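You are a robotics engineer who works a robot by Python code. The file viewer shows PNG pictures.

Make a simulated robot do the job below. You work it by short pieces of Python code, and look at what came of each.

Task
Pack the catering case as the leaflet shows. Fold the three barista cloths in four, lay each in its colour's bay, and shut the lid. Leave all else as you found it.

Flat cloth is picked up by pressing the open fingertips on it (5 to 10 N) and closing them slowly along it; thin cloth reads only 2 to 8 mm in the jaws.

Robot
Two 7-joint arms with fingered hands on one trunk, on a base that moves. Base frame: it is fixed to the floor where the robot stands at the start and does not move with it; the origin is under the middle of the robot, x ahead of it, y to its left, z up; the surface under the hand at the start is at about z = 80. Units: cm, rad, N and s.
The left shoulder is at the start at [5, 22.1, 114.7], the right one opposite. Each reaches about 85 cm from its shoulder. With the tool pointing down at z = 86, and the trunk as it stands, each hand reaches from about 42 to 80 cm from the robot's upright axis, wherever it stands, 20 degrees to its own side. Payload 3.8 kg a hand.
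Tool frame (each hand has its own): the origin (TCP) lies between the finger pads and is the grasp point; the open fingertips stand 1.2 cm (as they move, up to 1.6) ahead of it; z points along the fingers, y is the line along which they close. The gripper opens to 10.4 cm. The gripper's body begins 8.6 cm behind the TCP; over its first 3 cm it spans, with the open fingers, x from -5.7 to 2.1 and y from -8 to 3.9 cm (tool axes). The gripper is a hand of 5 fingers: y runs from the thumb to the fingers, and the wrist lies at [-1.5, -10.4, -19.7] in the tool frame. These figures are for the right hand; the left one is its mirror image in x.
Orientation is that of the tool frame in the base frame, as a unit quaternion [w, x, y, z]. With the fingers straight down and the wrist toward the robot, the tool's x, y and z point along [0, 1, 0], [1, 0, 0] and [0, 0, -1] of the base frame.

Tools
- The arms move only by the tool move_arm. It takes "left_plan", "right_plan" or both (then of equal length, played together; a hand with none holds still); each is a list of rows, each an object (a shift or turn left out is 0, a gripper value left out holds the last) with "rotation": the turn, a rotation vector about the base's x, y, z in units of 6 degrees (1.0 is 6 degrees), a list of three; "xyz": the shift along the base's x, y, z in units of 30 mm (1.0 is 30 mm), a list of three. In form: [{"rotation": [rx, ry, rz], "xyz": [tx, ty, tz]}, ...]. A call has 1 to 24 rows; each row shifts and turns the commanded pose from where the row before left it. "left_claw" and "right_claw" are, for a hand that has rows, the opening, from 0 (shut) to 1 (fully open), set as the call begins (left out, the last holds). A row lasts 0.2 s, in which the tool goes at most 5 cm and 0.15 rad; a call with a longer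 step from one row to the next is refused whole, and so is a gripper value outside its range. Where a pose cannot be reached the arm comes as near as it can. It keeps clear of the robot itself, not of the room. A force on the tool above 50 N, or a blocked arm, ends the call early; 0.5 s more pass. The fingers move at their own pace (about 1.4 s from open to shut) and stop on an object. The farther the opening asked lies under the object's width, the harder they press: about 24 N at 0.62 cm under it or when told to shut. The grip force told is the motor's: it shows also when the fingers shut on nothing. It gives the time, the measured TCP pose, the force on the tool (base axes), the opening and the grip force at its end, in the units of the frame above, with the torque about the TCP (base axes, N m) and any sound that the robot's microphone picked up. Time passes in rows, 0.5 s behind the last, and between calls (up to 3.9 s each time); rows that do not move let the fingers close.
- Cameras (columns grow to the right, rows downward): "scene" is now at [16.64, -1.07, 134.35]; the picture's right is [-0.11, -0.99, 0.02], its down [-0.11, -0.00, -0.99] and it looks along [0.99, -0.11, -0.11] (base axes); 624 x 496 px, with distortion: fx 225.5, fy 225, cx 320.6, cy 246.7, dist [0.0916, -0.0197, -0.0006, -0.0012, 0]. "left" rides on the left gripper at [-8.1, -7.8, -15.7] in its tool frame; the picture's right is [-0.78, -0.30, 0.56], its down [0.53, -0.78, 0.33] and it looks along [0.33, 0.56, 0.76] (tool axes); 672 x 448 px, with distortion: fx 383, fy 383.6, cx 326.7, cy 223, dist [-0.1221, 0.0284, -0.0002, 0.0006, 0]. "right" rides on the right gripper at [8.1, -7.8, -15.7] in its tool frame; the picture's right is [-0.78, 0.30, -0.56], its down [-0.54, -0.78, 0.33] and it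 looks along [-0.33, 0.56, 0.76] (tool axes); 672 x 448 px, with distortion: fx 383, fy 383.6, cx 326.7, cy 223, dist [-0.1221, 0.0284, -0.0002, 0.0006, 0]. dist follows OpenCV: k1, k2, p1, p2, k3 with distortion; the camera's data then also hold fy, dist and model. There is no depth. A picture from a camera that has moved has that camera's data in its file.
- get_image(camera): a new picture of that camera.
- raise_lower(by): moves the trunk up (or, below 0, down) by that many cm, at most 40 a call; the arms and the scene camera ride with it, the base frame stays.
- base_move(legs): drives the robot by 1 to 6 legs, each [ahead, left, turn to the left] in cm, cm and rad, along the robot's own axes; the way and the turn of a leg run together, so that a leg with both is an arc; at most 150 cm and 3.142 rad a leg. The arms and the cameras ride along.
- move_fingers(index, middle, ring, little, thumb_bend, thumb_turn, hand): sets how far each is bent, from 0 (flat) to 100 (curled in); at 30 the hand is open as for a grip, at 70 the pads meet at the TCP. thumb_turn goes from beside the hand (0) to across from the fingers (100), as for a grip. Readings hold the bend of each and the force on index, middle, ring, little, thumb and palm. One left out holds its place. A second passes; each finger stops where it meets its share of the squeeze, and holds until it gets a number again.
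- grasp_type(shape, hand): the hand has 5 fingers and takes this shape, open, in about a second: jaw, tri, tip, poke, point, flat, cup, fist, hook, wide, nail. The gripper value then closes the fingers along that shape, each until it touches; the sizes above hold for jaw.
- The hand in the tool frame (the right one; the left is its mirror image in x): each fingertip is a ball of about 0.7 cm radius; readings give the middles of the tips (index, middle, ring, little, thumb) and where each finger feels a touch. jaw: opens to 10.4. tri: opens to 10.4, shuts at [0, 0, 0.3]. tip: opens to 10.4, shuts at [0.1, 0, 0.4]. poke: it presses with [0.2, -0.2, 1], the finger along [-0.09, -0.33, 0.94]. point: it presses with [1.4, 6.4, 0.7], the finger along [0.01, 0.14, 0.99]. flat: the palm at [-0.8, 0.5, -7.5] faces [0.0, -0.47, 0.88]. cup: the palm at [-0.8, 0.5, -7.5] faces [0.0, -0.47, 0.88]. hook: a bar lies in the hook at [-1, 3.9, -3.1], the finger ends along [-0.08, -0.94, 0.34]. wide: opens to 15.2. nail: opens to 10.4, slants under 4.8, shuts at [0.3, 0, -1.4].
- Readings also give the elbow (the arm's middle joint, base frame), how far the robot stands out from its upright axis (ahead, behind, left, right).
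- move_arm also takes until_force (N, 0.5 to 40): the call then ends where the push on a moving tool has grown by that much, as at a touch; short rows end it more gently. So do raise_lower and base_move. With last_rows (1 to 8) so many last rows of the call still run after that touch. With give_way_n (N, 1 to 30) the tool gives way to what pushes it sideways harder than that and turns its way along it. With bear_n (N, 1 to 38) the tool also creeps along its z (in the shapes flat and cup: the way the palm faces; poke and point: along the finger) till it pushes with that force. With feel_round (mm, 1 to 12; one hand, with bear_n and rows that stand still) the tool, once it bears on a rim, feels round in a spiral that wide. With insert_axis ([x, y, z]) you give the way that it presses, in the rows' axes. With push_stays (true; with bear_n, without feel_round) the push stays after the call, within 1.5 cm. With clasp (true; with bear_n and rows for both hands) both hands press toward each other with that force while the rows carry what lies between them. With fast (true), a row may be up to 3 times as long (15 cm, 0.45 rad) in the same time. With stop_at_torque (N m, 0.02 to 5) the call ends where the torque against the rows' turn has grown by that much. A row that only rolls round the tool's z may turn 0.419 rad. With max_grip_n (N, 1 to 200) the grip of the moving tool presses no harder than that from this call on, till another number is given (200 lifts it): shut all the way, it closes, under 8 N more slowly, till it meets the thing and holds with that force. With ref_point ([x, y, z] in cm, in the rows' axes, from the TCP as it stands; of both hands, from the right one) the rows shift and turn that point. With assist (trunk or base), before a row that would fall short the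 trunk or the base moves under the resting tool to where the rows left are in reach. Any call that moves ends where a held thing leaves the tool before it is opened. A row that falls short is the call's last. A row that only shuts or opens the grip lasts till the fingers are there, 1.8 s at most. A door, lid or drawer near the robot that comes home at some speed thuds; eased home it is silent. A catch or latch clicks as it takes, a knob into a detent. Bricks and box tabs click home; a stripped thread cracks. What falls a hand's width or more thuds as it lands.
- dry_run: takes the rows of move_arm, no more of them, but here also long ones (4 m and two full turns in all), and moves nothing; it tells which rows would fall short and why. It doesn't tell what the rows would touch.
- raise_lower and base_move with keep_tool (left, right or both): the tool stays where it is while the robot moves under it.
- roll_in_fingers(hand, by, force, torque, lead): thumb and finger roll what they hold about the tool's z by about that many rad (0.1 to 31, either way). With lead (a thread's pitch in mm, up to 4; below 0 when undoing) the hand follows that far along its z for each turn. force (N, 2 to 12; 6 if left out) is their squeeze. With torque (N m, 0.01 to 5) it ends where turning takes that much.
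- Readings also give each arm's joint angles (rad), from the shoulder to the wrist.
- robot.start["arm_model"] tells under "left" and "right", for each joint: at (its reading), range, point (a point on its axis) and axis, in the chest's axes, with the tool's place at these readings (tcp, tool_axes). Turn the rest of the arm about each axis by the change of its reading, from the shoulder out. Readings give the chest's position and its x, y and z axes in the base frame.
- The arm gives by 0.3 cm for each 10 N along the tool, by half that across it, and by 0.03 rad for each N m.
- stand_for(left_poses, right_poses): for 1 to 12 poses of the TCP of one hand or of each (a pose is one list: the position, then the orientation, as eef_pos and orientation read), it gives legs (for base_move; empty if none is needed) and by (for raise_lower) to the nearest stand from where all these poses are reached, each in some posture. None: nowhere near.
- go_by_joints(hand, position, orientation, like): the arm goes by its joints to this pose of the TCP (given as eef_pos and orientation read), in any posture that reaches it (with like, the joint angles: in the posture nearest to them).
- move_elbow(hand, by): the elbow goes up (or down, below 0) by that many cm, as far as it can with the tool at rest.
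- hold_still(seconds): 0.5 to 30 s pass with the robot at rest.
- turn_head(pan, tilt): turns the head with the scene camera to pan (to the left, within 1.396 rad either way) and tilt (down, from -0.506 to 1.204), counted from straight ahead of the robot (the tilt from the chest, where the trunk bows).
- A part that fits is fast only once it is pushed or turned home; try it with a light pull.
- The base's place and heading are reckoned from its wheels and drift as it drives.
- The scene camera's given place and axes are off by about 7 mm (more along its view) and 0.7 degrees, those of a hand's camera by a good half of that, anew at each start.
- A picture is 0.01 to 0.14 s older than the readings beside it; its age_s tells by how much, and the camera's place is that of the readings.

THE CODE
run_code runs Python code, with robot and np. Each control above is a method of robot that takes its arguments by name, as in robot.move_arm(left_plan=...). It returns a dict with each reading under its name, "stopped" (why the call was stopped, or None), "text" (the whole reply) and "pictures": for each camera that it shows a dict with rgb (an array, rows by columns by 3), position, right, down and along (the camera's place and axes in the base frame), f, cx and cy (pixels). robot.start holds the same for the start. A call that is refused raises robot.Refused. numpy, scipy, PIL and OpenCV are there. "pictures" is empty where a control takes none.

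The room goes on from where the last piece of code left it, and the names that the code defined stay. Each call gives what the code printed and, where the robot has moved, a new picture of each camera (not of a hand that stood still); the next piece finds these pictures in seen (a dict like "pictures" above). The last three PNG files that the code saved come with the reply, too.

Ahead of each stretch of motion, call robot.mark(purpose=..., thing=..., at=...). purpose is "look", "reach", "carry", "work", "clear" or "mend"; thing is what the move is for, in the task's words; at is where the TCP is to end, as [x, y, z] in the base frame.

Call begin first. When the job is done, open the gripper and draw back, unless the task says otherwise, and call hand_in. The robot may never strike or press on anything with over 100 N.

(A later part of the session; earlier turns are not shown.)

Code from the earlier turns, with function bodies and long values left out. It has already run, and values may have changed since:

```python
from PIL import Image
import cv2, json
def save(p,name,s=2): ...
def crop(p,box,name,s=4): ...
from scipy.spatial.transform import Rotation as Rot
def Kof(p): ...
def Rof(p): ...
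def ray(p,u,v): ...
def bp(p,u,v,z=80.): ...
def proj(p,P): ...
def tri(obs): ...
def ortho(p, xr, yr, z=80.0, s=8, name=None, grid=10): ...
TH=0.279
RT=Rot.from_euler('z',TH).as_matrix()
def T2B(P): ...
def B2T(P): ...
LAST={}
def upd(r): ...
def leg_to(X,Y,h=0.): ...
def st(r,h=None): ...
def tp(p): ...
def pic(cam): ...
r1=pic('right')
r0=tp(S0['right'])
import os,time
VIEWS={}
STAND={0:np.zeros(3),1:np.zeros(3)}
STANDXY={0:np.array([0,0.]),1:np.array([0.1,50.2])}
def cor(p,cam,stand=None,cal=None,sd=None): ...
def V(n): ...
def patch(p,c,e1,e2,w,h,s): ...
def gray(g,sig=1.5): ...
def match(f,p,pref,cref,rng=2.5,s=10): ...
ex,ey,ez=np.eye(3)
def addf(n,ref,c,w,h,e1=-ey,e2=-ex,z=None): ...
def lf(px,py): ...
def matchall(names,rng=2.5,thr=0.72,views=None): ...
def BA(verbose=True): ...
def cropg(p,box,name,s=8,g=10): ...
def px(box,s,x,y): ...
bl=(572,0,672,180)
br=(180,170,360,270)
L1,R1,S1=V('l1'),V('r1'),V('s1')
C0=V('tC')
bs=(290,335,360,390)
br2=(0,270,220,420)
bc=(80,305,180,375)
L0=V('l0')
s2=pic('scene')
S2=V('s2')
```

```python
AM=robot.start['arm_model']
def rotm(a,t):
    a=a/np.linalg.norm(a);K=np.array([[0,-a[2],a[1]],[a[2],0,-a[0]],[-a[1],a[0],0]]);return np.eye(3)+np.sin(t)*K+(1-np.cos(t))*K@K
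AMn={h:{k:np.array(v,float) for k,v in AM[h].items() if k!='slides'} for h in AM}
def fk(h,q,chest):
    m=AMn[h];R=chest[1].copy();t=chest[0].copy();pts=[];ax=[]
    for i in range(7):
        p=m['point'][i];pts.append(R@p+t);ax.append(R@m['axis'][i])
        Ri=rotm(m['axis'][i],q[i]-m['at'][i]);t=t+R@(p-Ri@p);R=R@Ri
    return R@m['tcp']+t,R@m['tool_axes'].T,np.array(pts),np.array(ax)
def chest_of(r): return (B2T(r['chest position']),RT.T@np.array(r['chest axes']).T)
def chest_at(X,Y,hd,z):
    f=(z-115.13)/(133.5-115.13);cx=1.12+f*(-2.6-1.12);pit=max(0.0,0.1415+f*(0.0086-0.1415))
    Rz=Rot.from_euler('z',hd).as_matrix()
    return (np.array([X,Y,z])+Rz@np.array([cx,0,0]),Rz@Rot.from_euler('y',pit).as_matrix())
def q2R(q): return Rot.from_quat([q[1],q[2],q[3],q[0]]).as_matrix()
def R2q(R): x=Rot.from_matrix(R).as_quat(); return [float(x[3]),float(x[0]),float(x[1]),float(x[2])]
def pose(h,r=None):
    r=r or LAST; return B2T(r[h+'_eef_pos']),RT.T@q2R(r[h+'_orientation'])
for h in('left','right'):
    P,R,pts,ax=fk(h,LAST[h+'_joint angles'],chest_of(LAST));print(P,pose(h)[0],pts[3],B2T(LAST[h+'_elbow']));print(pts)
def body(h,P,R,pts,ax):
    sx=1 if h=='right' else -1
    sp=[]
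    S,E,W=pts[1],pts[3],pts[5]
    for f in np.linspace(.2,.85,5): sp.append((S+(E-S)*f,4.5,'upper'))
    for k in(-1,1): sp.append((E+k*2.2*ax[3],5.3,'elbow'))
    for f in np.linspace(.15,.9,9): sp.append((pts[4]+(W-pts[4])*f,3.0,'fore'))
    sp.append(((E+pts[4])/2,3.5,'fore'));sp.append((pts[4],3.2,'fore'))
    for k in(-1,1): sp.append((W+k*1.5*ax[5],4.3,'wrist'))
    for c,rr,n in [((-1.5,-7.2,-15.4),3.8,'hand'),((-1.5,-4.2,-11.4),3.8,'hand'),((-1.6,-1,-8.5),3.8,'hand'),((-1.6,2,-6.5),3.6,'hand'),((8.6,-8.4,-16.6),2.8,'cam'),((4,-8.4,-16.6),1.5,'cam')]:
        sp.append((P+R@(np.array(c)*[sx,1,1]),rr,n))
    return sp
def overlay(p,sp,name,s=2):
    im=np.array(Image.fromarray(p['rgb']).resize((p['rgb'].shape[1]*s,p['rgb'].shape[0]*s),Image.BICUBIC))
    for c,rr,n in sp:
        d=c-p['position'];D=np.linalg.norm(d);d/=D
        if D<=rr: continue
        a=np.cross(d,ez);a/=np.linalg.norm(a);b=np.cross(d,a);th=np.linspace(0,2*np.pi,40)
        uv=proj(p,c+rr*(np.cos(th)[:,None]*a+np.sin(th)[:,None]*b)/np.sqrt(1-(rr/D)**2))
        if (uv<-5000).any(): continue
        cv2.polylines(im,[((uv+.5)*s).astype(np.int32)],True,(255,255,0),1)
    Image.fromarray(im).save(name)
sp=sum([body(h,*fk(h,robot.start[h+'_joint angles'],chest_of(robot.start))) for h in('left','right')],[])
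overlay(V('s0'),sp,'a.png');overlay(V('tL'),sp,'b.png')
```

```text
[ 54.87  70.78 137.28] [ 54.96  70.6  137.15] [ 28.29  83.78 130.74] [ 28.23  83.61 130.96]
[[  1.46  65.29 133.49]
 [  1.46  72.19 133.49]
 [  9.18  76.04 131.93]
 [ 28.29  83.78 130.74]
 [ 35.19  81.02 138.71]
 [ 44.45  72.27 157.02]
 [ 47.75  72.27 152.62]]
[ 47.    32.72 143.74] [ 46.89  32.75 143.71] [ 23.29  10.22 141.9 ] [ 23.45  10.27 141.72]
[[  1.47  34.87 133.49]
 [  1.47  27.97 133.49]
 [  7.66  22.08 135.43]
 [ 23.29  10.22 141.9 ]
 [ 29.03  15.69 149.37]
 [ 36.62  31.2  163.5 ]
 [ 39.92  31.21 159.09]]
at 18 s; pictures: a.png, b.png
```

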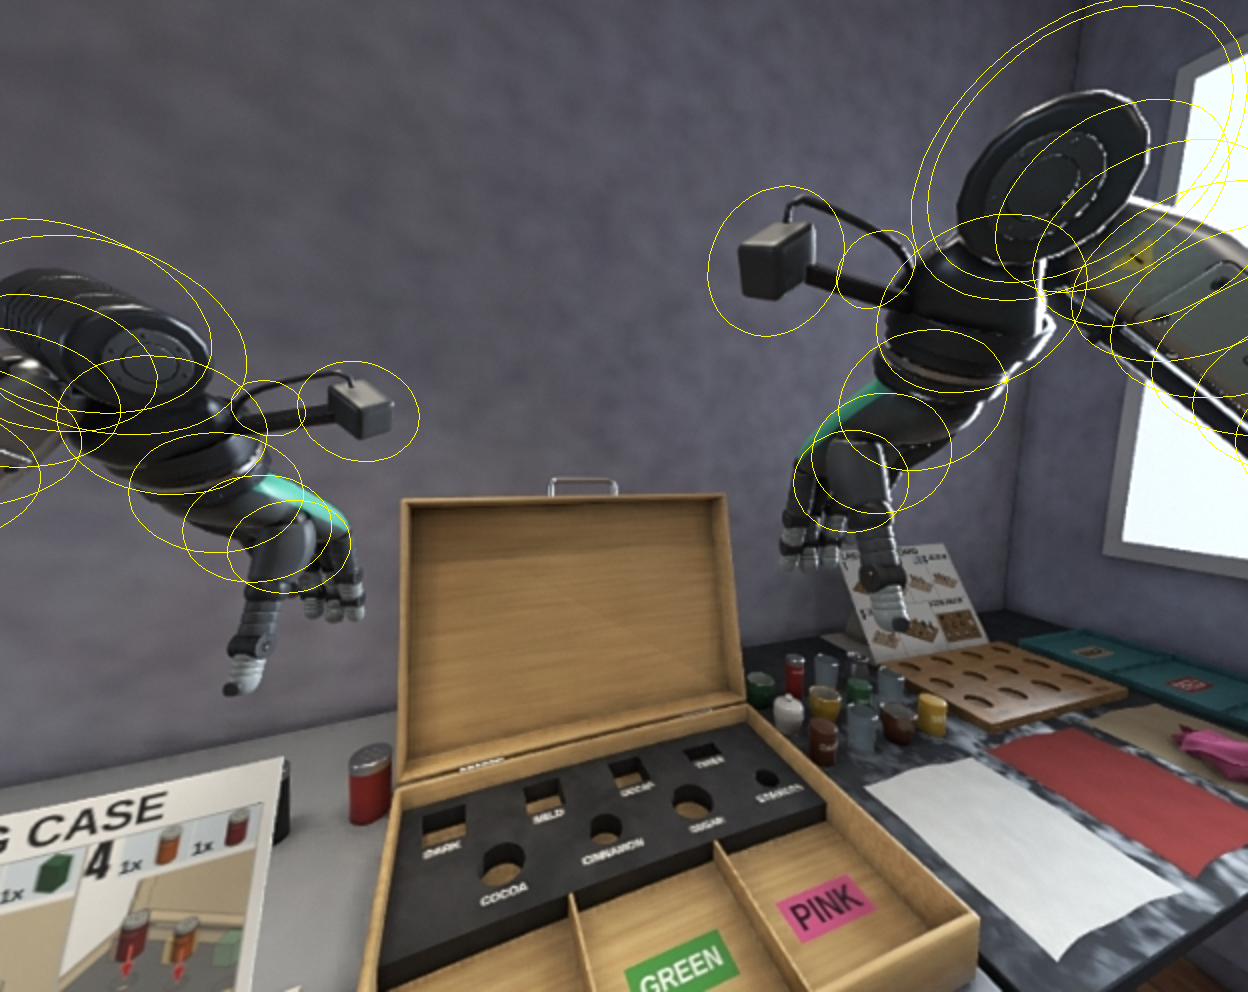

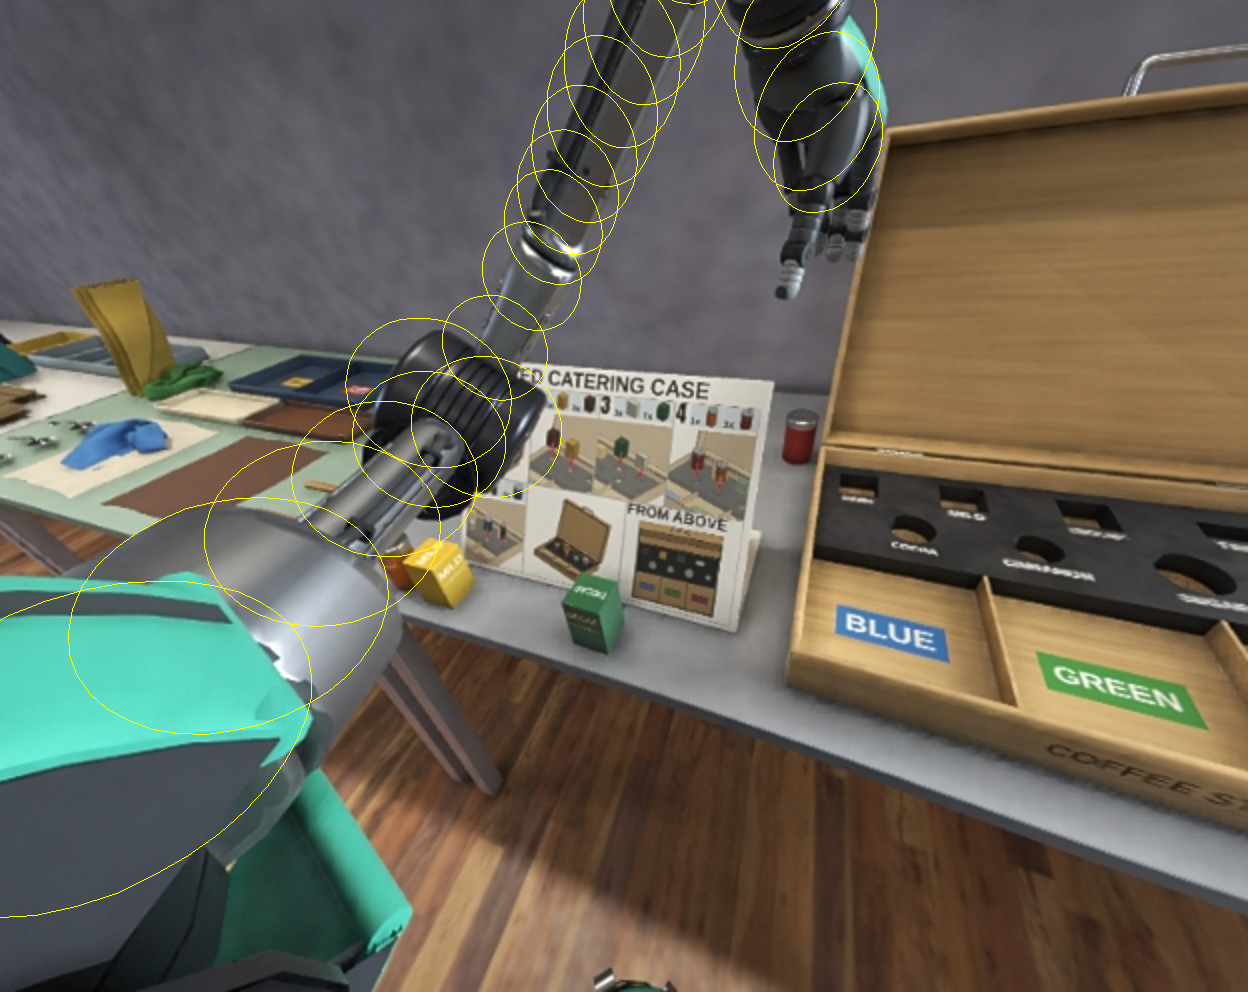

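```python
def body(h,P,R,pts,ax,fing=True,gap=8.):
    sx=1 if h=='right' else -1
    sp=[]
    S,E,W=pts[1],pts[3],pts[5]
    for f in np.linspace(.3,.85,4): sp.append((S+(E-S)*f,4.5,'upper'))
    for k in(-1,1): sp.append((E+k*2.2*ax[3],5.0,'elbow'))
    for f in np.linspace(.12,.9,8): sp.append((pts[4]+(W-pts[4])*f,2.7,'fore'))
    sp.append(((E+pts[4])/2,3.2,'fore'));sp.append((pts[4],2.8,'fore'))
    for k in(-1,1): sp.append((W+k*2*ax[5],3.6,'wrist'))
    L=[((-1.5,-7.2,-15.4),3.8,'hand'),((-1.5,-4.2,-11.4),3.8,'hand'),((-1.6,-1,-8.5),3.8,'hand'),((-1.6,2,-6.5),3.6,'hand'),((8.5,-8.3,-16.4),2.4,'cam'),((4,-8.4,-16.8),1.8,'cam')]
    if fing:
        g=gap/2+.7
        L+=[((0,-g,.2),.9,'thumb'),((0,-g-.2,-2),1.1,'thumb'),((0,-g*.8-.6,-4.5),1.4,'thumb'),((0,-3.5,-7.5),1.8,'thumb')]
        for x,z in((.6,.3),(-1.1,.4),(-2.8,0),(-4.3,-1.9)): L+=[((x,g,z),.9,'fing'),((x,g+.6,z-2),1.0,'fing'),((x,g*.7+1.5,z-4),1.1,'fing')]
    for c,rr,n in L: sp.append((P+R@(np.array(c)*[sx,1,1]),rr,n))
    return sp
def swiv(h,pts):
    S,E,W=pts[1],pts[3],pts[5];n=(W-S)/np.linalg.norm(W-S)
    dn=-ez-(-ez@n)*n;dn/=np.linalg.norm(dn);out=np.cross(n,dn)*(1 if h=='left' else -1)
    return np.arctan2((E-S)@out,(E-S)@dn)   # 0 down, pi/2 outward
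def ik(h,P,R,chest,q0,sw=None,it=40):
    q=np.array(q0,float);lo,hi=AMn[h]['range'].T
    for k in range(it):
        p,r_,pts,ax=fk(h,q,chest)
        e=np.r_[(P-p)/20,Rot.from_matrix(R@r_.T).as_rotvec()]
        J=np.vstack([np.cross(ax,p-pts).T/20,ax.T])
        if sw is not None:
            S,E,W=pts[1],pts[3],pts[5];n=(W-S)/np.linalg.norm(W-S)
            e=np.r_[e,0.5*((sw-swiv(h,pts)+np.pi)%(2*np.pi)-np.pi)]
            row=np.zeros(7);row[:3]=(ax[:3]@n)*(1 if h=='left' else -1)*0.5
            J=np.vstack([J,row])
        if np.abs(e).max()<1e-3: break
        for rep in range(2):
            dq=np.linalg.solve(J.T@J+0.002*np.eye(7),J.T@e)
            blk=((q<=lo+1e-6)&(dq<0))|((q>=hi-1e-6)&(dq>0))
            if not blk.any(): break
            J=J.copy();J[:,blk]=0
        m=np.abs(dq).max()
        if m>0.4: dq*=0.4/m
        q=np.clip(q+dq,lo,hi)
    return q,np.linalg.norm(e[:3])*20,np.linalg.norm(e[3:6])
def sdbox(P,c,Rb,half):
    d=np.abs((P-c)@Rb)-half
    return np.linalg.norm(np.maximum(d,0),axis=1)+np.minimum(d.max(1),0)
def slab(a,b,y0,y1,t0,t1):
    a=np.array(a,float);b=np.array(b,float);u=np.array([b[0]-a[0],0,b[1]-a[1]]);L=np.linalg.norm(u);u/=L;n=np.array([u[2],0,-u[0]])
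    c=np.array([(a[0]+b[0])/2,(y0+y1)/2,(a[1]+b[1])/2])+n*(t0+t1)/2
    return (c,np.array([u,ey,n]).T,np.array([L/2,abs(y1-y0)/2,abs(t1-t0)/2]))
def abox(x0,x1,y0,y1,z0,z1): return (np.array([x0+x1,y0+y1,z0+z1])/2,np.eye(3),np.abs(np.array([x1-x0,y1-y0,z1-z0]))/2)
print('leaflet',tri([(V('tC'),393/2,347/2),(V('tL'),180+1036/5,160+154/5),(V('l0'),700/2,587/2)]),tri([(S1,650/2,510/2),(R1,243/2,339/2),(L1,1205/2,355/2)]),bp(L1,1168/2,449/2,80.2),bp(L0,855/2,613/2,80.2))
print('lid',tri([(V('tC'),407/2,62/2),(V('s0'),201,250),(V('l0'),275/2,8/2),(S1,915/2,316/2)]),tri([(V('tC'),845/2,58/2),(V('s0'),362,247),(V('tR'),330/2,113/2)]))
print('case',tri([(V('tC'),511/2,598/2),(L0,1200/2,838/2),(S1,1003/2,733/2)]),tri([(V('tC'),976/2,496/2),(V('tR'),607/2,484/2),(V('r0'),331,339)]),tri([(V('tC'),495/2,404/2),(L0,746/2,402/2),(R1,683/2,520/2)]))
```

```text
leaflet (array([ 65.14,   8.12, 105.86]), [array([-0.8, -0.3]), array([-0.5,  0.1]), array([ 1.9, -1.7])]) (array([ 64.31,  50.12, 106.19]), [array([ 0.2, -0.3]), array([-0.4,  1. ]), array([-1.3, -0.1])]) [68.22 50.09 80.2 ] [68.76  8.11 80.2 ]
lid (array([ 98.99,   2.39, 124.64]), [array([-0.1,  2.8]), array([0.2, 0.1]), array([0. , 0.5]), array([ 1.1, -1.6])]) (array([ 94.61, -54.92, 125.21]), [array([-0.2,  0.1]), array([ 0.2, -0.1]), array([-0.2,  0.1])])
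case (array([45.5 ,  1.94, 84.47]), [array([-0.3,  6.3]), array([-7.1, -2. ]), array([ 2.5, -3.3])]) (array([ 45.85, -56.67,  86.13]), [array([0.9, 1. ]), array([ 0.7, -1.2]), array([-2.3, -2. ])]) (array([84.89,  2.07, 86.35]), [array([-0.9, -0.1]), array([ 1.1, -1.9]), array([-0.6,  0.3])])
at 18 s; pictures: none, as the robot has not moved
```

```python
OBS={'table':abox(38.9,116,-200,400,76,79.9),'leaflet':slab((49.8,80.3),(64.7,106.1),8.1,50.1,0,0.6),'lbase':abox(49.8,68.6,8.1,50.1,79.9,80.5),
 'lidback':slab((86,86.1),(94.4,125.3),-56.7,2.3,3.6,4.6),'lidL':slab((86,86.1),(94.4,125.3),1.3,2.3,0,4.6),'lidR':slab((86,86.1),(94.4,125.3),-56.7,-55.7,0,4.6),
 'lidT':slab((94.2,124.3),(94.4,125.3),-56.7,2.3,0,4.6),'lidB':slab((86,86.1),(86.2,87.1),-56.7,2.3,0,4.6),
 'cF':abox(45.3,46.3,-56.7,2.3,80,86.1),'cB':abox(84.7,86,-56.7,2.3,80,86.1),'cL':abox(45.3,86,1.3,2.3,80,86.1),'cR':abox(45.3,86,-56.7,-55.7,80,86.1),'ins':abox(64.8,85,-56,2,80,83.5),'wall':abox(116,130,-200,400,0,250)}
def Rz(a): return rotm(ez,a)
def item(x,y,yaw,w,d,z1): return (np.array([x,y,(79.9+z1)/2]),Rz(yaw),np.array([w/2,d/2,(z1-79.9)/2]))
ITEMS={'dark':item(87.1,25.8,.47,4.9,4.9,87.5),'mild':item(44.3,47.6,0,4.9,4.9,87.5),'decaf':item(44.7,24.1,0,4.9,4.9,87.5),'timer':item(74.4,37.4,0,5.4,2.4,86.6),'sugar':item(78.6,26.7,0,5.4,5.4,87),'cocoa':item(91.9,5.8,0,4.8,4.8,87.1),'stir':item(91.3,17.1,0,3.2,3.2,89.1),'cinn':item(44.3,55,0,4.2,4.2,87.8)}
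def clear(sp,skip=(),only=None):
    if only: sp=[s for s in sp if s[2] in only]
    P=np.array([s[0] for s in sp]);r=np.array([s[1] for s in sp]);best=(99,'','')
    for n,o in {**OBS,**ITEMS}.items():
        if n in skip: continue
        d=sdbox(P,*o)-r;i=d.argmin()
        if d[i]<best[0]: best=(round(float(d[i]),1),sp[i][2],n)
    return best
def Rtool(psi,lean=0.,pitch=0.):
    # psi: heading of thumb->fingers (deg); lean: about tool y; pitch: about tool x (+ = fingers point ahead)
    a=np.radians(psi);y=np.array([np.cos(a),np.sin(a),0]);z=-ez;R=np.array([np.cross(y,z),y,z]).T
    return R@rotm(ey,np.radians(lean))@rotm(ex,-np.radians(pitch))
ARMP=('upper','elbow','fore','wrist','cam','hand')
SEED={'left':[np.array([1.375,0.454,-0.476,1.524,0.712,-1.988,0.443]),np.array([1.559,0.6,-1.2,1.2,1.6,-1.2,0.]),np.array([1.559,0.6,-1.2,1.2,-1.5,1.2,-2.5])],'right':[np.array([1.881,0.74,-1.044,1.66,-1.803,1.878,-2.325]),np.array([1.559,0.6,-1.2,1.2,1.6,-1.2,0.])]}
def scan(h,P,R,stand,skip=(),sws=(30,60,90,120,150),seed=None,pr=True):
    ch=chest_at(*stand);out=[]
    for sw in sws:
        q,ep,er=ik(h,np.array(P,float),R,ch,SEED[h][0] if seed is None else seed,np.radians(sw),60)
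        F=fk(h,q,ch)
        ok=ep<0.1 and er<0.01
        lo,hi=AMn[h]['range'].T
        out.append((sw,ok,clear(body(h,*F),skip,ARMP),np.round(q,2),round(float(np.minimum(q-lo,hi-q).min()),2),round(float(np.degrees(swiv(h,F[2]))))))
        if pr: print('  ',out[-1] if ok else (sw,'no',round(ep,1)))
    return out
for h in('left','right'): print(h,np.degrees(swiv(h,fk(h,LAST[h+'_joint angles'],chest_of(LAST))[2])))
t=time.time()
print('dark R');scan('right',(87.1,25.8,86),Rtool(27),(19,34,0,125),('dark',))
print('dark L');scan('left',(87.1,25.8,86),Rtool(27),(19,0,0,125),('dark',))
print('dark L-63');scan('left',(87.1,25.8,86),Rtool(-63),(19,20,-.3,125),('dark',))
print('timer');scan('left',(74.4,37.4,85),Rtool(-90),(19,20,0,125),('timer',))
print('cocoa');scan('left',(91.9,5.8,85.5),Rtool(0),(19,-15,0,122),('cocoa',))
print(time.time()-t)
```

```text
left 37.03323608728421
right 71.41926753054425
dark R
   (30, 'no', np.float64(1.1))
   (60, 'no', np.float64(0.6))
   (90, 'no', np.float64(0.3))
   (120, 'no', np.float64(0.3))
   (150, 'no', np.float64(0.5))
dark L
   (30, np.True_, (-2.4, 'fore', 'leaflet'), array([ 0.88,  0.24, -0.47,  0.92,  0.06, -1.12,  0.77]), 0.64, 30)
   (60, np.True_, (-1.4, 'fore', 'leaflet'), array([ 1.05,  0.42, -0.99,  0.92,  0.43, -1.07,  1.  ]), 0.82, 60)
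   (90, np.True_, (1.1, 'fore', 'leaflet'), array([ 1.31,  0.49, -1.57,  0.92,  0.8 , -0.95,  1.21]), 0.88, 90)
   (120, np.True_, (3.6, 'fore', 'leaflet'), array([ 1.57,  0.42, -2.15,  0.92,  1.17, -0.76,  1.37]), 0.42, 120)
   (150, 'no', np.float64(0.2))
dark L-63
   (30, np.True_, (-2.6, 'fore', 'leaflet'), array([ 0.85,  0.39, -0.31,  0.89,  0.99, -1.18, -0.91]), 0.79, 30)
   (60, np.True_, (-0.6, 'fore', 'leaflet'), array([ 0.99,  0.58, -0.85,  0.89,  1.43, -0.98, -0.82]), 0.85, 60)
   (90, np.True_, (3.3, 'hand', 'stir'), array([ 1.26,  0.68, -1.48,  0.89,  1.93, -0.77, -0.85]), 0.85, 90)
   (120, np.True_, (3.3, 'hand', 'stir'), array([ 1.55,  0.62, -2.12,  0.89,  2.57, -0.61, -1.06]), 0.29, 120)
   (150, 'no', np.float64(0.7))
timer
   (30, np.True_, (-2.9, 'fore', 'leaflet'), array([ 0.81,  0.32, -0.39,  0.96,  1.13, -1.54, -1.45]), 0.47, 30)
   (60, np.True_, (-1.5, 'fore', 'leaflet'), array([ 0.98,  0.52, -0.91,  0.96,  1.6 , -1.31, -1.41]), 0.69, 60)
   (90, np.True_, (0.4, 'fore', 'leaflet'), array([ 1.26,  0.61, -1.52,  0.96,  2.09, -1.1 , -1.47]), 0.77, 90)
   (120, np.True_, (0.4, 'cam', 'leaflet'), array([ 1.56,  0.54, -2.15,  0.97,  2.67, -0.94, -1.66]), 0.2, 120)
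   (150, 'no', np.float64(0.2))
cocoa
   (30, np.True_, (-2.7, 'fore', 'leaflet'), array([ 1.12,  0.16, -0.5 ,  0.59,  0.4 , -0.9 ,  0.17]), 0.56, 30)
   (60, np.True_, (-1.4, 'fore', 'leaflet'), array([ 1.23,  0.27, -1.02,  0.59,  0.8 , -0.82,  0.33]), 0.56, 60)
   (90, np.True_, (1.0, 'fore', 'leaflet'), array([ 1.39,  0.32, -1.57,  0.6 ,  1.23, -0.7 ,  0.44]), 0.56, 90)
   (120, np.True_, (1.2, 'hand', 'lidL'), array([ 1.55,  0.28, -2.12,  0.6 ,  1.71, -0.56,  0.46]), 0.45, 120)
   (150, 'no', np.float64(0.1))
0.760627269744873
at 18 s; pictures: none, as the robot has not moved
```

```python
robot.mark(purpose="look",thing="blue and green cloths",at=LAST['left_eef_pos'])
r=upd(robot.turn_head(pan=1.2,tilt=0.4))
s3=pic('scene');VIEWS['s3']=(s3,'scene',1);save(s3,'a.png')
ortho(V('s3'),(30,125),(90,330),80,5,'b.png');
```

```text
at 20 s; pictures: scene, a.png, b.png
```

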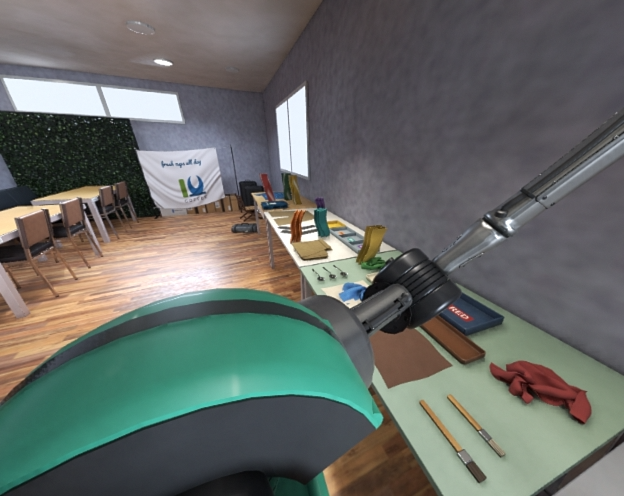

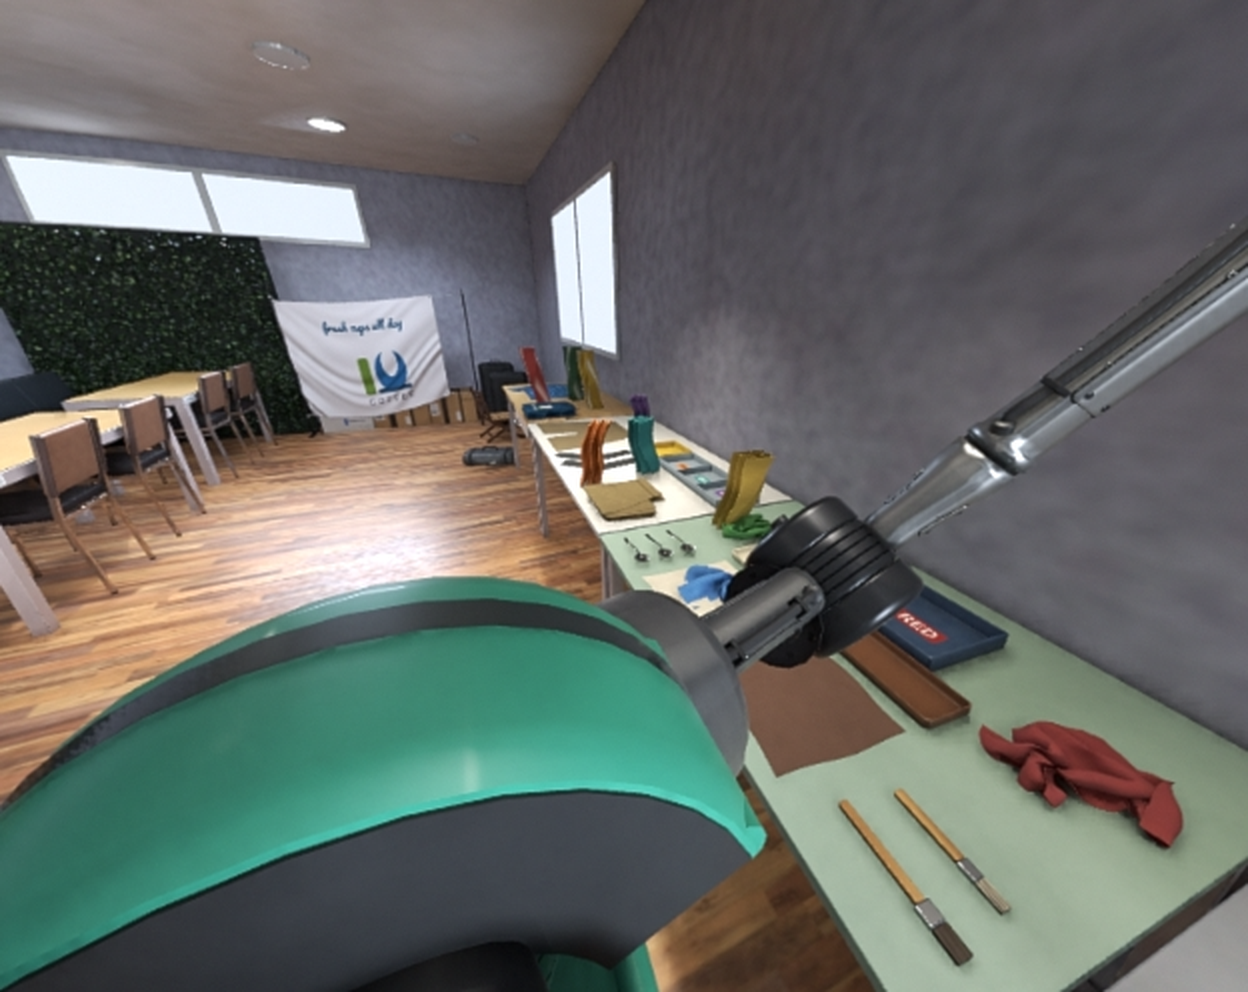

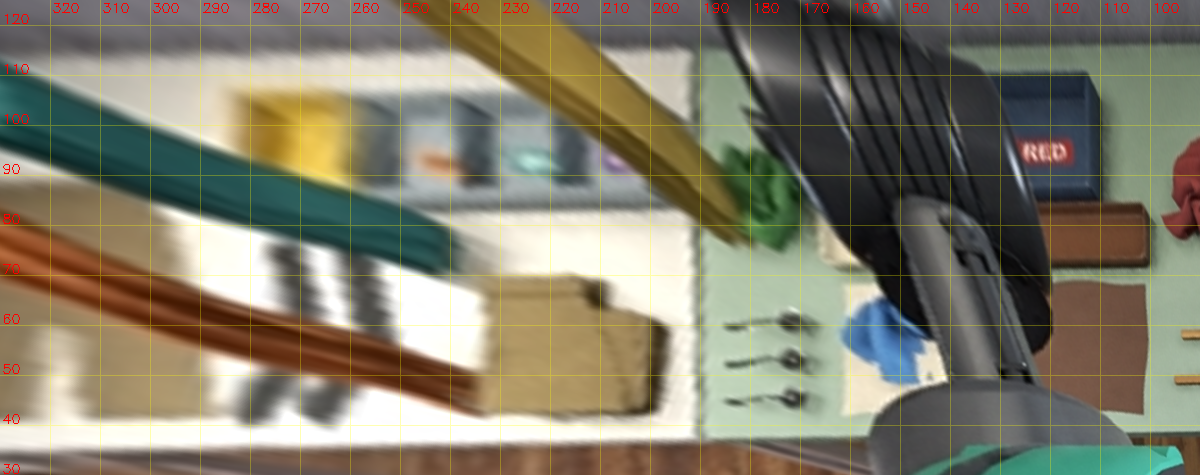

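```python
SEED['right'][1]=np.array([1.375,0.454,-0.476,1.524,0.712,-1.988,0.443])
def best(h,P,R,stand,skip,seed,sws=(60,90,115,135)):
    o=[x for x in scan(h,P,R,stand,skip,sws,seed,False) if x[1]]
    return max(o,key=lambda x:min(x[2][0],6)+min(x[4],0.2)) if o else None
for stand in [(19,25,0,125),(19,25,0,130),(19,25,.25,128)]:
    print(stand)
    for n,P,Rr in [('dark',(87.1,25.8,86),Rtool(27)),('timer',(74.4,37.4,85),Rtool(90,-20)),('timer',(74.4,37.4,85),Rtool(90,20)),('sugar',(78.6,26.7,85.5),Rtool(45)),('cocoa',(91.9,5.8,85.5),Rtool(15,25)),('cocoa',(91.9,5.8,85.5),Rtool(15,-25)),('stir',(91.3,17.1,87),Rtool(30)),('mild',(44.3,47.6,86),Rtool(90)),('decaf',(44.7,24.1,86),Rtool(90)),('cinn',(44.3,55,86),Rtool(90)),('pdark',(80,-4,87),Rtool(0)),('pdark90',(80,-4,87),Rtool(90)),('pdecaf90',(80,-30,87),Rtool(90))]:
        for sd in (0,1):
            print('  ',n,sd,best('right',P,Rr,stand,(n,),SEED['right'][sd]))
```

```text
(19, 25, 0, 125)
   dark 0 None
   dark 1 (135, np.True_, (3.5, 'fore', 'leaflet'), array([ 1.49, -0.13, -2.41,  0.43,  2.33, -0.47, -0.04]), 0.15, 135)
   timer 0 None
   timer 1 (90, np.True_, (-2.1, 'fore', 'leaflet'), array([ 1.32,  0.11, -1.74,  1.05,  1.58, -0.53, -0.82]), 0.51, 90)
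   timer 0 None
   timer 1 None
   sugar 0 (115, np.True_, (0.8, 'cam', 'leaflet'), array([ 1.57,  0.23, -2.11,  1.11, -1.47,  0.4 , -3.  ]), 0.0, 115)
   sugar 1 (115, np.True_, (0.8, 'cam', 'leaflet'), array([ 1.57,  0.23, -2.11,  1.1 ,  1.69, -0.4 ,  0.12]), 0.46, 115)
   cocoa 0 None
   cocoa 1 None
   cocoa 0 (115, np.True_, (1.5, 'hand', 'lidL'), array([ 1.4 ,  0.08, -2.05,  0.41, -1.92,  0.6 , -2.75]), 0.25, 115)
   cocoa 1 (90, np.True_, (1.5, 'hand', 'lidL'), array([ 1.31,  0.11, -1.61,  0.41,  0.85, -0.67,  0.32]), 0.38, 90)
   stir 0 None
   stir 1 None
   mild 0 (90, np.True_, (2.1, 'hand', 'cinn'), array([ 1.38, -0.02, -1.92,  1.68, -2.11,  0.65, -2.78]), 0.22, 90)
   mild 1 (60, np.True_, (2.1, 'hand', 'cinn'), array([ 0.98,  0.06, -1.58,  1.68,  0.87, -0.95,  0.06]), 0.46, 60)
   decaf 0 (115, np.True_, (5.5, 'hand', 'leaflet'), array([ 1.79,  0.61, -2.39,  2.24, -2.28,  0.3 , -2.73]), 0.18, 115)
   decaf 1 (60, np.True_, (5.5, 'hand', 'leaflet'), array([ 0.59,  0.83, -1.19,  2.24,  1.01, -1.  , -0.38]), 0.27, 60)
   cinn 0 (90, np.True_, (4.2, 'hand', 'mild'), array([ 1.35, -0.27, -1.91,  1.38, -1.97,  0.64, -2.88]), 0.13, 90)
   cinn 1 (60, np.True_, (4.2, 'hand', 'mild'), array([ 1.  , -0.2 , -1.6 ,  1.38,  0.91, -0.91,  0.04]), 0.2, 60)
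   pdark 0 (60, np.True_, (4.1, 'hand', 'lidB'), array([ 0.75,  0.74, -0.74,  1.39, -2.46,  0.98, -2.68]), 0.32, 60)
   pdark 1 (60, np.True_, (4.1, 'hand', 'lidB'), array([ 0.75,  0.74, -0.74,  1.39,  0.68, -0.98,  0.46]), 1.03, 60)
   pdark90 0 None
   pdark90 1 None
   pdecaf90 0 None
   pdecaf90 1 None
(19, 25, 0, 130)
   dark 0 None
   dark 1 None
   timer 0 None
   timer 1 (90, np.True_, (-2.1, 'cam', 'leaflet'), array([ 1.2 , -0.01, -1.77,  0.79,  1.79, -0.48, -1.1 ]), 0.39, 90)
   timer 0 None
   timer 1 None
   sugar 0 None
   sugar 1 (115, np.True_, (0.8, 'cam', 'leaflet'), array([ 1.39,  0.12, -2.12,  0.86,  1.9 , -0.36, -0.14]), 0.45, 115)
   cocoa 0 None
   cocoa 1 None
   cocoa 0 None
   cocoa 1 None
   stir 0 None
   stir 1 None
   mild 0 (115, np.True_, (2.1, 'hand', 'cinn'), array([ 1.53, -0.22, -2.25,  1.54, -2.11,  0.31, -2.49]), 0.18, 115)
   mild 1 (90, np.True_, (2.2, 'hand', 'cinn'), array([ 1.26, -0.05, -1.99,  1.54,  1.02, -0.56,  0.29]), 0.35, 90)
   decaf 0 (115, np.True_, (5.5, 'hand', 'leaflet'), array([ 1.61,  0.56, -2.4 ,  2.09, -2.4 ,  0.25, -2.7 ]), 0.17, 115)
   decaf 1 (60, np.True_, (5.5, 'hand', 'leaflet'), array([ 0.52,  0.79, -1.23,  2.09,  0.99, -0.9 , -0.48]), 0.43, 60)
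   cinn 0 (90, np.True_, (4.2, 'hand', 'mild'), array([ 1.22, -0.31, -1.99,  1.23, -1.94,  0.55, -2.98]), 0.02, 90)
   cinn 1 (60, np.True_, (4.2, 'hand', 'mild'), array([ 0.91, -0.23, -1.65,  1.23,  0.93, -0.79, -0.06]), 0.17, 60)
   pdark 0 (60, np.True_, (4.1, 'hand', 'lidB'), array([ 0.72,  0.66, -0.79,  1.21, -2.48,  0.85, -2.72]), 0.29, 60)
   pdark 1 (60, np.True_, (4.1, 'hand', 'lidB'), array([ 0.72,  0.66, -0.79,  1.21,  0.66, -0.85,  0.43]), 1.06, 60)
   pdark90 0 None
   pdark90 1 None
   pdecaf90 0 None
   pdecaf90 1 None
(19, 25, 0.25, 128)
   dark 0 (115, np.True_, (3.8, 'hand', 'stir'), array([ 1.45,  0.39, -2.06,  0.92, -1.73,  0.44, -2.56]), 0.44, 115)
   dark 1 (115, np.True_, (3.8, 'hand', 'stir'), array([ 1.45,  0.4 , -2.06,  0.92,  1.41, -0.44,  0.58]), 0.5, 115)
   timer 0 None
   timer 1 (90, np.True_, (-2.1, 'cam', 'leaflet'), array([ 1.22,  0.45, -1.69,  1.27,  1.31, -0.47, -0.55]), 0.85, 90)
   timer 0 None
   timer 1 None
   sugar 0 (115, np.True_, (0.8, 'cam', 'leaflet'), array([ 1.52,  0.58, -2.13,  1.32, -1.87,  0.35, -2.62]), 0.38, 115)
   sugar 1 (115, np.True_, (0.8, 'cam', 'leaflet'), array([ 1.52,  0.58, -2.13,  1.32,  1.27, -0.35,  0.52]), 0.44, 115)
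   cocoa 0 None
   cocoa 1 None
   cocoa 0 (90, np.True_, (1.5, 'hand', 'lidL'), array([ 1.16,  0.6 , -1.5 ,  0.89, -2.54,  0.78, -2.53]), 0.32, 90)
   cocoa 1 (60, np.True_, (1.5, 'hand', 'lidL'), array([ 0.9 ,  0.52, -0.89,  0.9 ,  0.3 , -0.87,  0.36]), 0.86, 60)
   stir 0 None
   stir 1 (135, np.True_, (5.7, 'wrist', 'lidL'), array([ 1.53,  0.39, -2.38,  0.7 ,  2.46, -0.36, -0.32]), 0.19, 135)
   mild 0 (90, np.True_, (2.1, 'hand', 'cinn'), array([ 1.31,  0.21, -1.95,  1.77, -2.35,  0.64, -2.54]), 0.47, 90)
   mild 1 (60, np.True_, (2.1, 'hand', 'cinn'), array([ 0.89,  0.28, -1.53,  1.77,  0.72, -0.91,  0.21]), 0.68, 60)
   decaf 0 (90, np.True_, (5.6, 'hand', 'leaflet'), array([ 1.13,  1.09, -1.91,  2.3 , -2.39,  0.56, -3.  ]), 0.0, 90)
   decaf 1 (60, np.True_, (5.5, 'hand', 'leaflet'), array([ 0.13,  0.98, -0.86,  2.3 ,  0.86, -0.89, -0.35]), 0.21, 60)
   cinn 0 (90, np.True_, (4.2, 'hand', 'mild'), array([ 1.3 , -0.03, -1.92,  1.48, -2.2 ,  0.62, -2.63]), 0.37, 90)
   cinn 1 (60, np.True_, (4.2, 'hand', 'mild'), array([ 0.94,  0.03, -1.55,  1.48,  0.77, -0.88,  0.19]), 0.43, 60)
   pdark 0 (60, np.True_, (4.1, 'hand', 'lidB'), array([ 0.23,  0.88, -0.25,  1.55, -2.53,  0.95, -2.66]), 0.33, 60)
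   pdark 1 (60, np.True_, (4.1, 'hand', 'lidB'), array([ 0.23,  0.88, -0.25,  1.55,  0.61, -0.95,  0.48]), 0.97, 60)
   pdark90 0 None
   pdark90 1 (60, np.True_, (3.1, 'hand', 'lidL'), array([ 0.96,  0.73, -0.68,  0.52,  1.63, -1.46, -1.79]), 0.49, 60)
   pdecaf90 0 None
   pdecaf90 1 None
at 20 s; pictures: none, as the robot has not moved
```

```python
CUR=[1]
def W2O(P,R=None,inv=False):
    s=STAND[CUR[0]];Rs=Rz(s[2]);o=np.r_[STANDXY[CUR[0]],0];t=np.r_[s[:2],0]
    if inv: Q=Rs@(np.array(P,float)-o)+o+t; return Q if R is None else (Q,Rs@R)
    Q=Rs.T@(np.array(P,float)-o-t)+o; return Q if R is None else (Q,Rs.T@R)
def wpose(h): return W2O(*pose(h),inv=True)
def wchest(): return W2O(*chest_of(LAST),inv=True)
def wbase():
    x,y,hd=LAST['robot x, y, heading'];P=W2O(B2T([x,y,0]),inv=True);return P[0],P[1],hd-TH+STAND[CUR[0]][2]
def angs(R):
    y=R[:,1];psi=np.degrees(np.arctan2(y[1],y[0]));return np.round([psi,np.degrees(np.arcsin(-R[2,0])),np.degrees(np.arcsin(R[2,1]))],1)
def st(r,h=None):
    upd(r)
    print('t',r['clock'],'stopped:',r['stopped'],'| base',np.round(wbase(),3),'chest',np.round(wchest()[0],1))
    for s in (['left','right'] if h is None else [h]):
        P,R=wpose(s);F=fk(s,r[s+'_joint angles'],wchest())
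        print(' ',s,np.round(P,2),angs(R),'F',np.round(B2T(r[s+'_force']),1),'gap',r[s+'_finger_gap'],'grip',r[s+'_grip_force'],'ff',r[s+'_finger forces'],'\n     q',np.round(r[s+'_joint angles'],2),'sw',round(np.degrees(swiv(s,F[2]))),'clr',clear(body(s,*F),(),ARMP))
    for l in r['text'].split('\n'):
        if not any(l.startswith(k) for k in ('clock','left_','right_','trunk travel','robot x','stands out','chest','head pan')): print('  >',l)
    return r
from scipy.spatial.transform import Slerp
def path(P0,R0,wps,v=4.0,w=0.13,n=None,ease=True,rnd=3.):
    # wps: list of (P,R); returns poses sampled along a rounded polyline
    Ps=[np.array(P0,float)];Rs=[R0]
    for P,R in wps: Ps.append(Ps[-1] if P is None else np.array(P,float));Rs.append(Rs[-1] if R is None else R)
    seg=[max(np.linalg.norm(Ps[i+1]-Ps[i])/v,np.linalg.norm(Rot.from_matrix(Rs[i+1]@Rs[i].T).as_rotvec())/w,1e-3) for i in range(len(wps))]
    T=np.r_[0,np.cumsum(seg)];sl=Slerp(T,Rot.from_matrix(np.array(Rs)))
    N=n or max(1,int(np.ceil(T[-1]))+(2 if ease and T[-1]>1.5 else 0))
    wt=np.ones(N)
    if ease and N>=4: wt[0]=.45;wt[-1]=.3;wt[-2]=.7
    tt=np.minimum(np.cumsum(wt)/wt.sum()*T[-1],T[-1]);PP=np.array(Ps)
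    f=lambda t:np.array([np.interp(t,T,PP[:,k]) for k in range(3)])
    out=[]
    for t in tt:
        d=min(rnd/v/2,t,T[-1]-t);out.append((np.mean([f(t+a*d) for a in(-1,-.5,0,.5,1)],0),sl(t).as_matrix()))
    return out
def rows_of(P0,R0,ps):
    rows=[];Rb=RT@Rz(-STAND[CUR[0]][2])
    for P,R in ps:
        rows.append({'xyz':[float(a) for a in Rb@(P-P0)/3],'rotation':[float(a) for a in Rb@Rot.from_matrix(R@R0.T).as_rotvec()/np.radians(6)]});P0,R0=P,R
    return rows
ZR={'xyz':[0,0,0],'rotation':[0,0,0]}
def plan(L=None,Rr=None,v=4.,w=.13,n=None,hold=0,ease=True,rnd=3.):
    W={h:x for h,x in(('left',L),('right',Rr)) if x is not None}
    N=n or max(len(path(*wpose(h),x,v,w,None,ease)) for h,x in W.items())
    ps={h:path(*wpose(h),x,v,w,N,ease,rnd) for h,x in W.items()}
    return {h+'_plan':rows_of(*wpose(h),ps[h])+[ZR]*hold for h in W},ps
def mv(L=None,Rr=None,v=4.,w=.13,n=None,hold=0,lc=None,rc=None,ease=True,rnd=3.,quiet=False,**kw):
    pl,ps=plan(L,Rr,v,w,n,hold,ease,rnd);N=len(list(pl.values())[0])
    k=int(np.ceil(N/24));m=int(np.ceil(N/k))
    for i in range(k):
        a={key:rows[i*m:(i+1)*m] for key,rows in pl.items()}
        if i==0:
            if lc is not None: a['left_claw']=float(lc)
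            if rc is not None: a['right_claw']=float(rc)
        r=upd(robot.move_arm(**a,**kw))
        if r['stopped']: break
    if not quiet: st(r,None if len(pl)==2 else list(ps)[0])
    return r
def m1(h,wps,c=None,**kw): return mv(L=wps,lc=c,**kw) if h=='left' else mv(Rr=wps,rc=c,**kw)
def sim(h,wps,skip=(),sw=None,only=ARMP,q0=None,start=None,ch=None,gap=8):
    q=np.array(LAST[h+'_joint angles'] if q0 is None else q0);ch=ch or wchest();worst=(99,);err=0
    for P,R in path(*(start or wpose(h)),wps,2.,.08,ease=False):
        q,ep,er=ik(h,P,R,ch,q,None if sw is None else np.radians(sw));F=fk(h,q,ch);c=clear(body(h,*F,gap=gap),skip,only);err=max(err,ep,er*20)
        if c[0]<worst[0]: worst=c+(np.round(P,1),)
    print('sim',h,'worst',worst,'err',round(err,2),'q',np.round(q,2),'sw',round(np.degrees(swiv(h,F[2]))));return q
def dry(L=None,Rr=None):
    pl,_=plan(L,Rr,v=6,w=.25,ease=False);print(robot.dry_run(**pl)['text'])
def mark(purpose,thing,P): robot.mark(purpose=purpose,thing=thing,at=[round(float(a),1) for a in T2B(W2O(P))])
NV=[0]
def snap(cam,reg=True):
    p=pic(cam);NV[0]+=1;n='%s%d'%(cam[0].upper(),NV[0])
    if reg: VIEWS[n]=(p,cam,CUR[0])
    q=cor(p,cam,CUR[0]);q['name']=n;q['cam']=cam
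    if cam!='scene': q['tool']=wpose(cam)
    return q
mark('reach','mild box',(44.3,47.6,86))
upd(robot.turn_head(pan=0.0,tilt=0.8))
st(robot.raise_lower(by=-8.5))
r=st(robot.grasp_type(shape='tri',hand='right'),'right');print(r['right_fingertips'],r['right_bend'])
wp=[((44.3,47.6,95),Rtool(0))]
sim('right',wp);dry(Rr=wp)
```

```text
t 23.5 stopped: None | base [ 0.17 51.05 -0.  ] chest [ -1.3  51.  124.8]
  left [ 54.91  71.32 128.79] [-0.2 -0.  -0.2] F [ 0.1  0.8 -0.1] gap 10.37 grip 0.1 ff [0.1, 0.0, 0.0, 0.0, 0.0, 0.1] 
     q [ 1.43  0.48 -0.48  1.57  0.75 -2.01  0.48] sw 38 clr (34.5, 'hand', 'leaflet')
  right [ 46.87  33.36 135.32] [-0.1  0.1 -0.1] F [ 0.9 -0.2  0.4] gap 10.37 grip 0.0 ff [0.0, 0.0, 0.0, 0.0, 0.0, 0.0] 
     q [ 1.94  0.75 -1.04  1.69 -1.78  1.9  -2.31] sw 72 clr (35.6, 'hand', 'leaflet')
t 24.4 stopped: None | base [ 0.16 51.05 -0.  ] chest [ -1.3  51.  124.8]
  right [ 46.85  33.36 135.23] [-0.1  0.  -0.3] F [0.3 0.2 0.5] gap 10.19 grip 0.0 ff [0.0, 0.0, 0.0, 0.0, 0.0, 0.0] 
     q [ 1.94  0.75 -1.04  1.69 -1.78  1.9  -2.3 ] sw 72 clr (35.5, 'hand', 'leaflet')
[[0.84, 5.83, 0.2], [-0.89, 5.88, 0.41], [-2.36, -0.71, -5.26], [-3.74, -0.92, -5.68], [0.05, -5.96, 0.29]] [31.0, 30.0, 93.0, 93.0, 30.0, 97.0]
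sim right worst (10.0, 'hand', 'leaflet', array([44.3, 47.6, 95. ])) err 0.0 q [ 1.3   0.63 -1.56  2.06 -2.53  1.46 -1.66] sw 81
every row is in reach
right fingertips at the last pose, as now bent (base frame): [[35.1, 59.7, 94.7], [35.6, 58.1, 94.6], [29.7, 54.8, 100.3], [29.9, 53.5, 100.7], [24.1, 55.6, 94.8]]
at 24 s; pictures: scene, right, left
```

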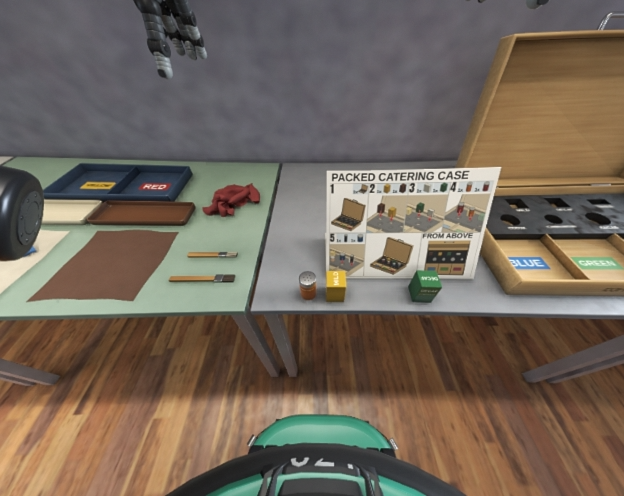

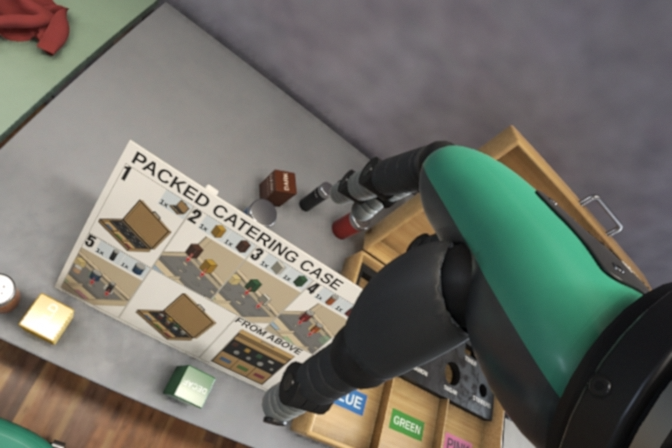

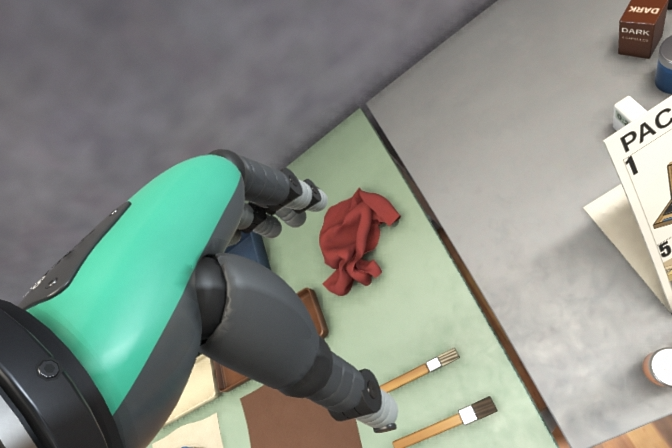

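```python
a=snap('right');b=snap('left');c=snap('scene')
r=m1('right',wp,c=0.78);print(r['right_fingertips'])
pr=snap('right');ps=snap('scene');pl_=snap('left')
def box_edges(b):
    x,y,yaw,w,d,z0,z1=b;c=np.array([[1,1],[-1,1],[-1,-1],[1,-1]])*[w/2,d/2]@Rz(yaw)[:2,:2].T+[x,y]
    T=np.c_[c,[z1]*4];B=np.c_[c,[z0]*4]
    return [(T[i],T[(i+1)%4]) for i in range(4)]+[(B[i],B[(i+1)%4]) for i in range(4)]+[(T[i],B[i]) for i in range(4)]
def cyl_edges(x,y,r,z0,z1):
    th=np.linspace(0,2*np.pi,33);E=[]
    for z in(z0,z1):
        c=np.c_[x+r*np.cos(th),y+r*np.sin(th),[z]*33];E+=[(c[i],c[i+1]) for i in range(32)]
    return E
def show(p,edges,name=None,c=None,half=60,s=8,col=(0,255,255)):
    if c is None: c=np.mean([e[0] for e in edges],0)
    u,v=np.round(proj(p,c)[0]).astype(int);box=(u-half,v-half,u+half,v+half)
    im=cropg(p,box,None,s,10 if half<=80 else 20)
    for a,b in edges:
        uv=(proj(p,np.linspace(a,b,5))-box[:2]+.5)*s
        if np.abs(uv).max()<1e4: cv2.polylines(im,[np.round(uv*16).astype(np.int32)],False,col,1,cv2.LINE_AA,4)
    if name: Image.fromarray(im).save(name)
    return im
E=box_edges((44.28,47.57,0,4.9,4.9,79.9,87.5))
Image.fromarray(np.hstack([show(pr,E,half=80,s=4),show(ps,E,half=32,s=10)])).save('a.png')
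```

```text
t 27.5 stopped: None | base [ 0.16 51.05 -0.  ] chest [ -1.3  51.  125. ]
  right [44.18 47.63 95.03] [-0.1  0.1  0.2] F [-0.4 -1.4  0.3] gap 8.17 grip 0.1 ff [0.1, 0.0, 0.0, 0.0, 0.1, 0.1] 
     q [ 1.34  0.62 -1.6   2.07 -2.52  1.45 -1.63] sw 83 clr (10.2, 'hand', 'leaflet')
  > right joints allow a turn about the tool's z of: [5.061, -1.047]
[[0.95, 4.66, 0.41], [-0.91, 4.69, 0.47], [-2.46, -0.71, -5.53], [-3.71, -0.74, -6.05], [0.0, -4.94, 0.28]]
at 28 s; pictures: scene, right, a.png
```

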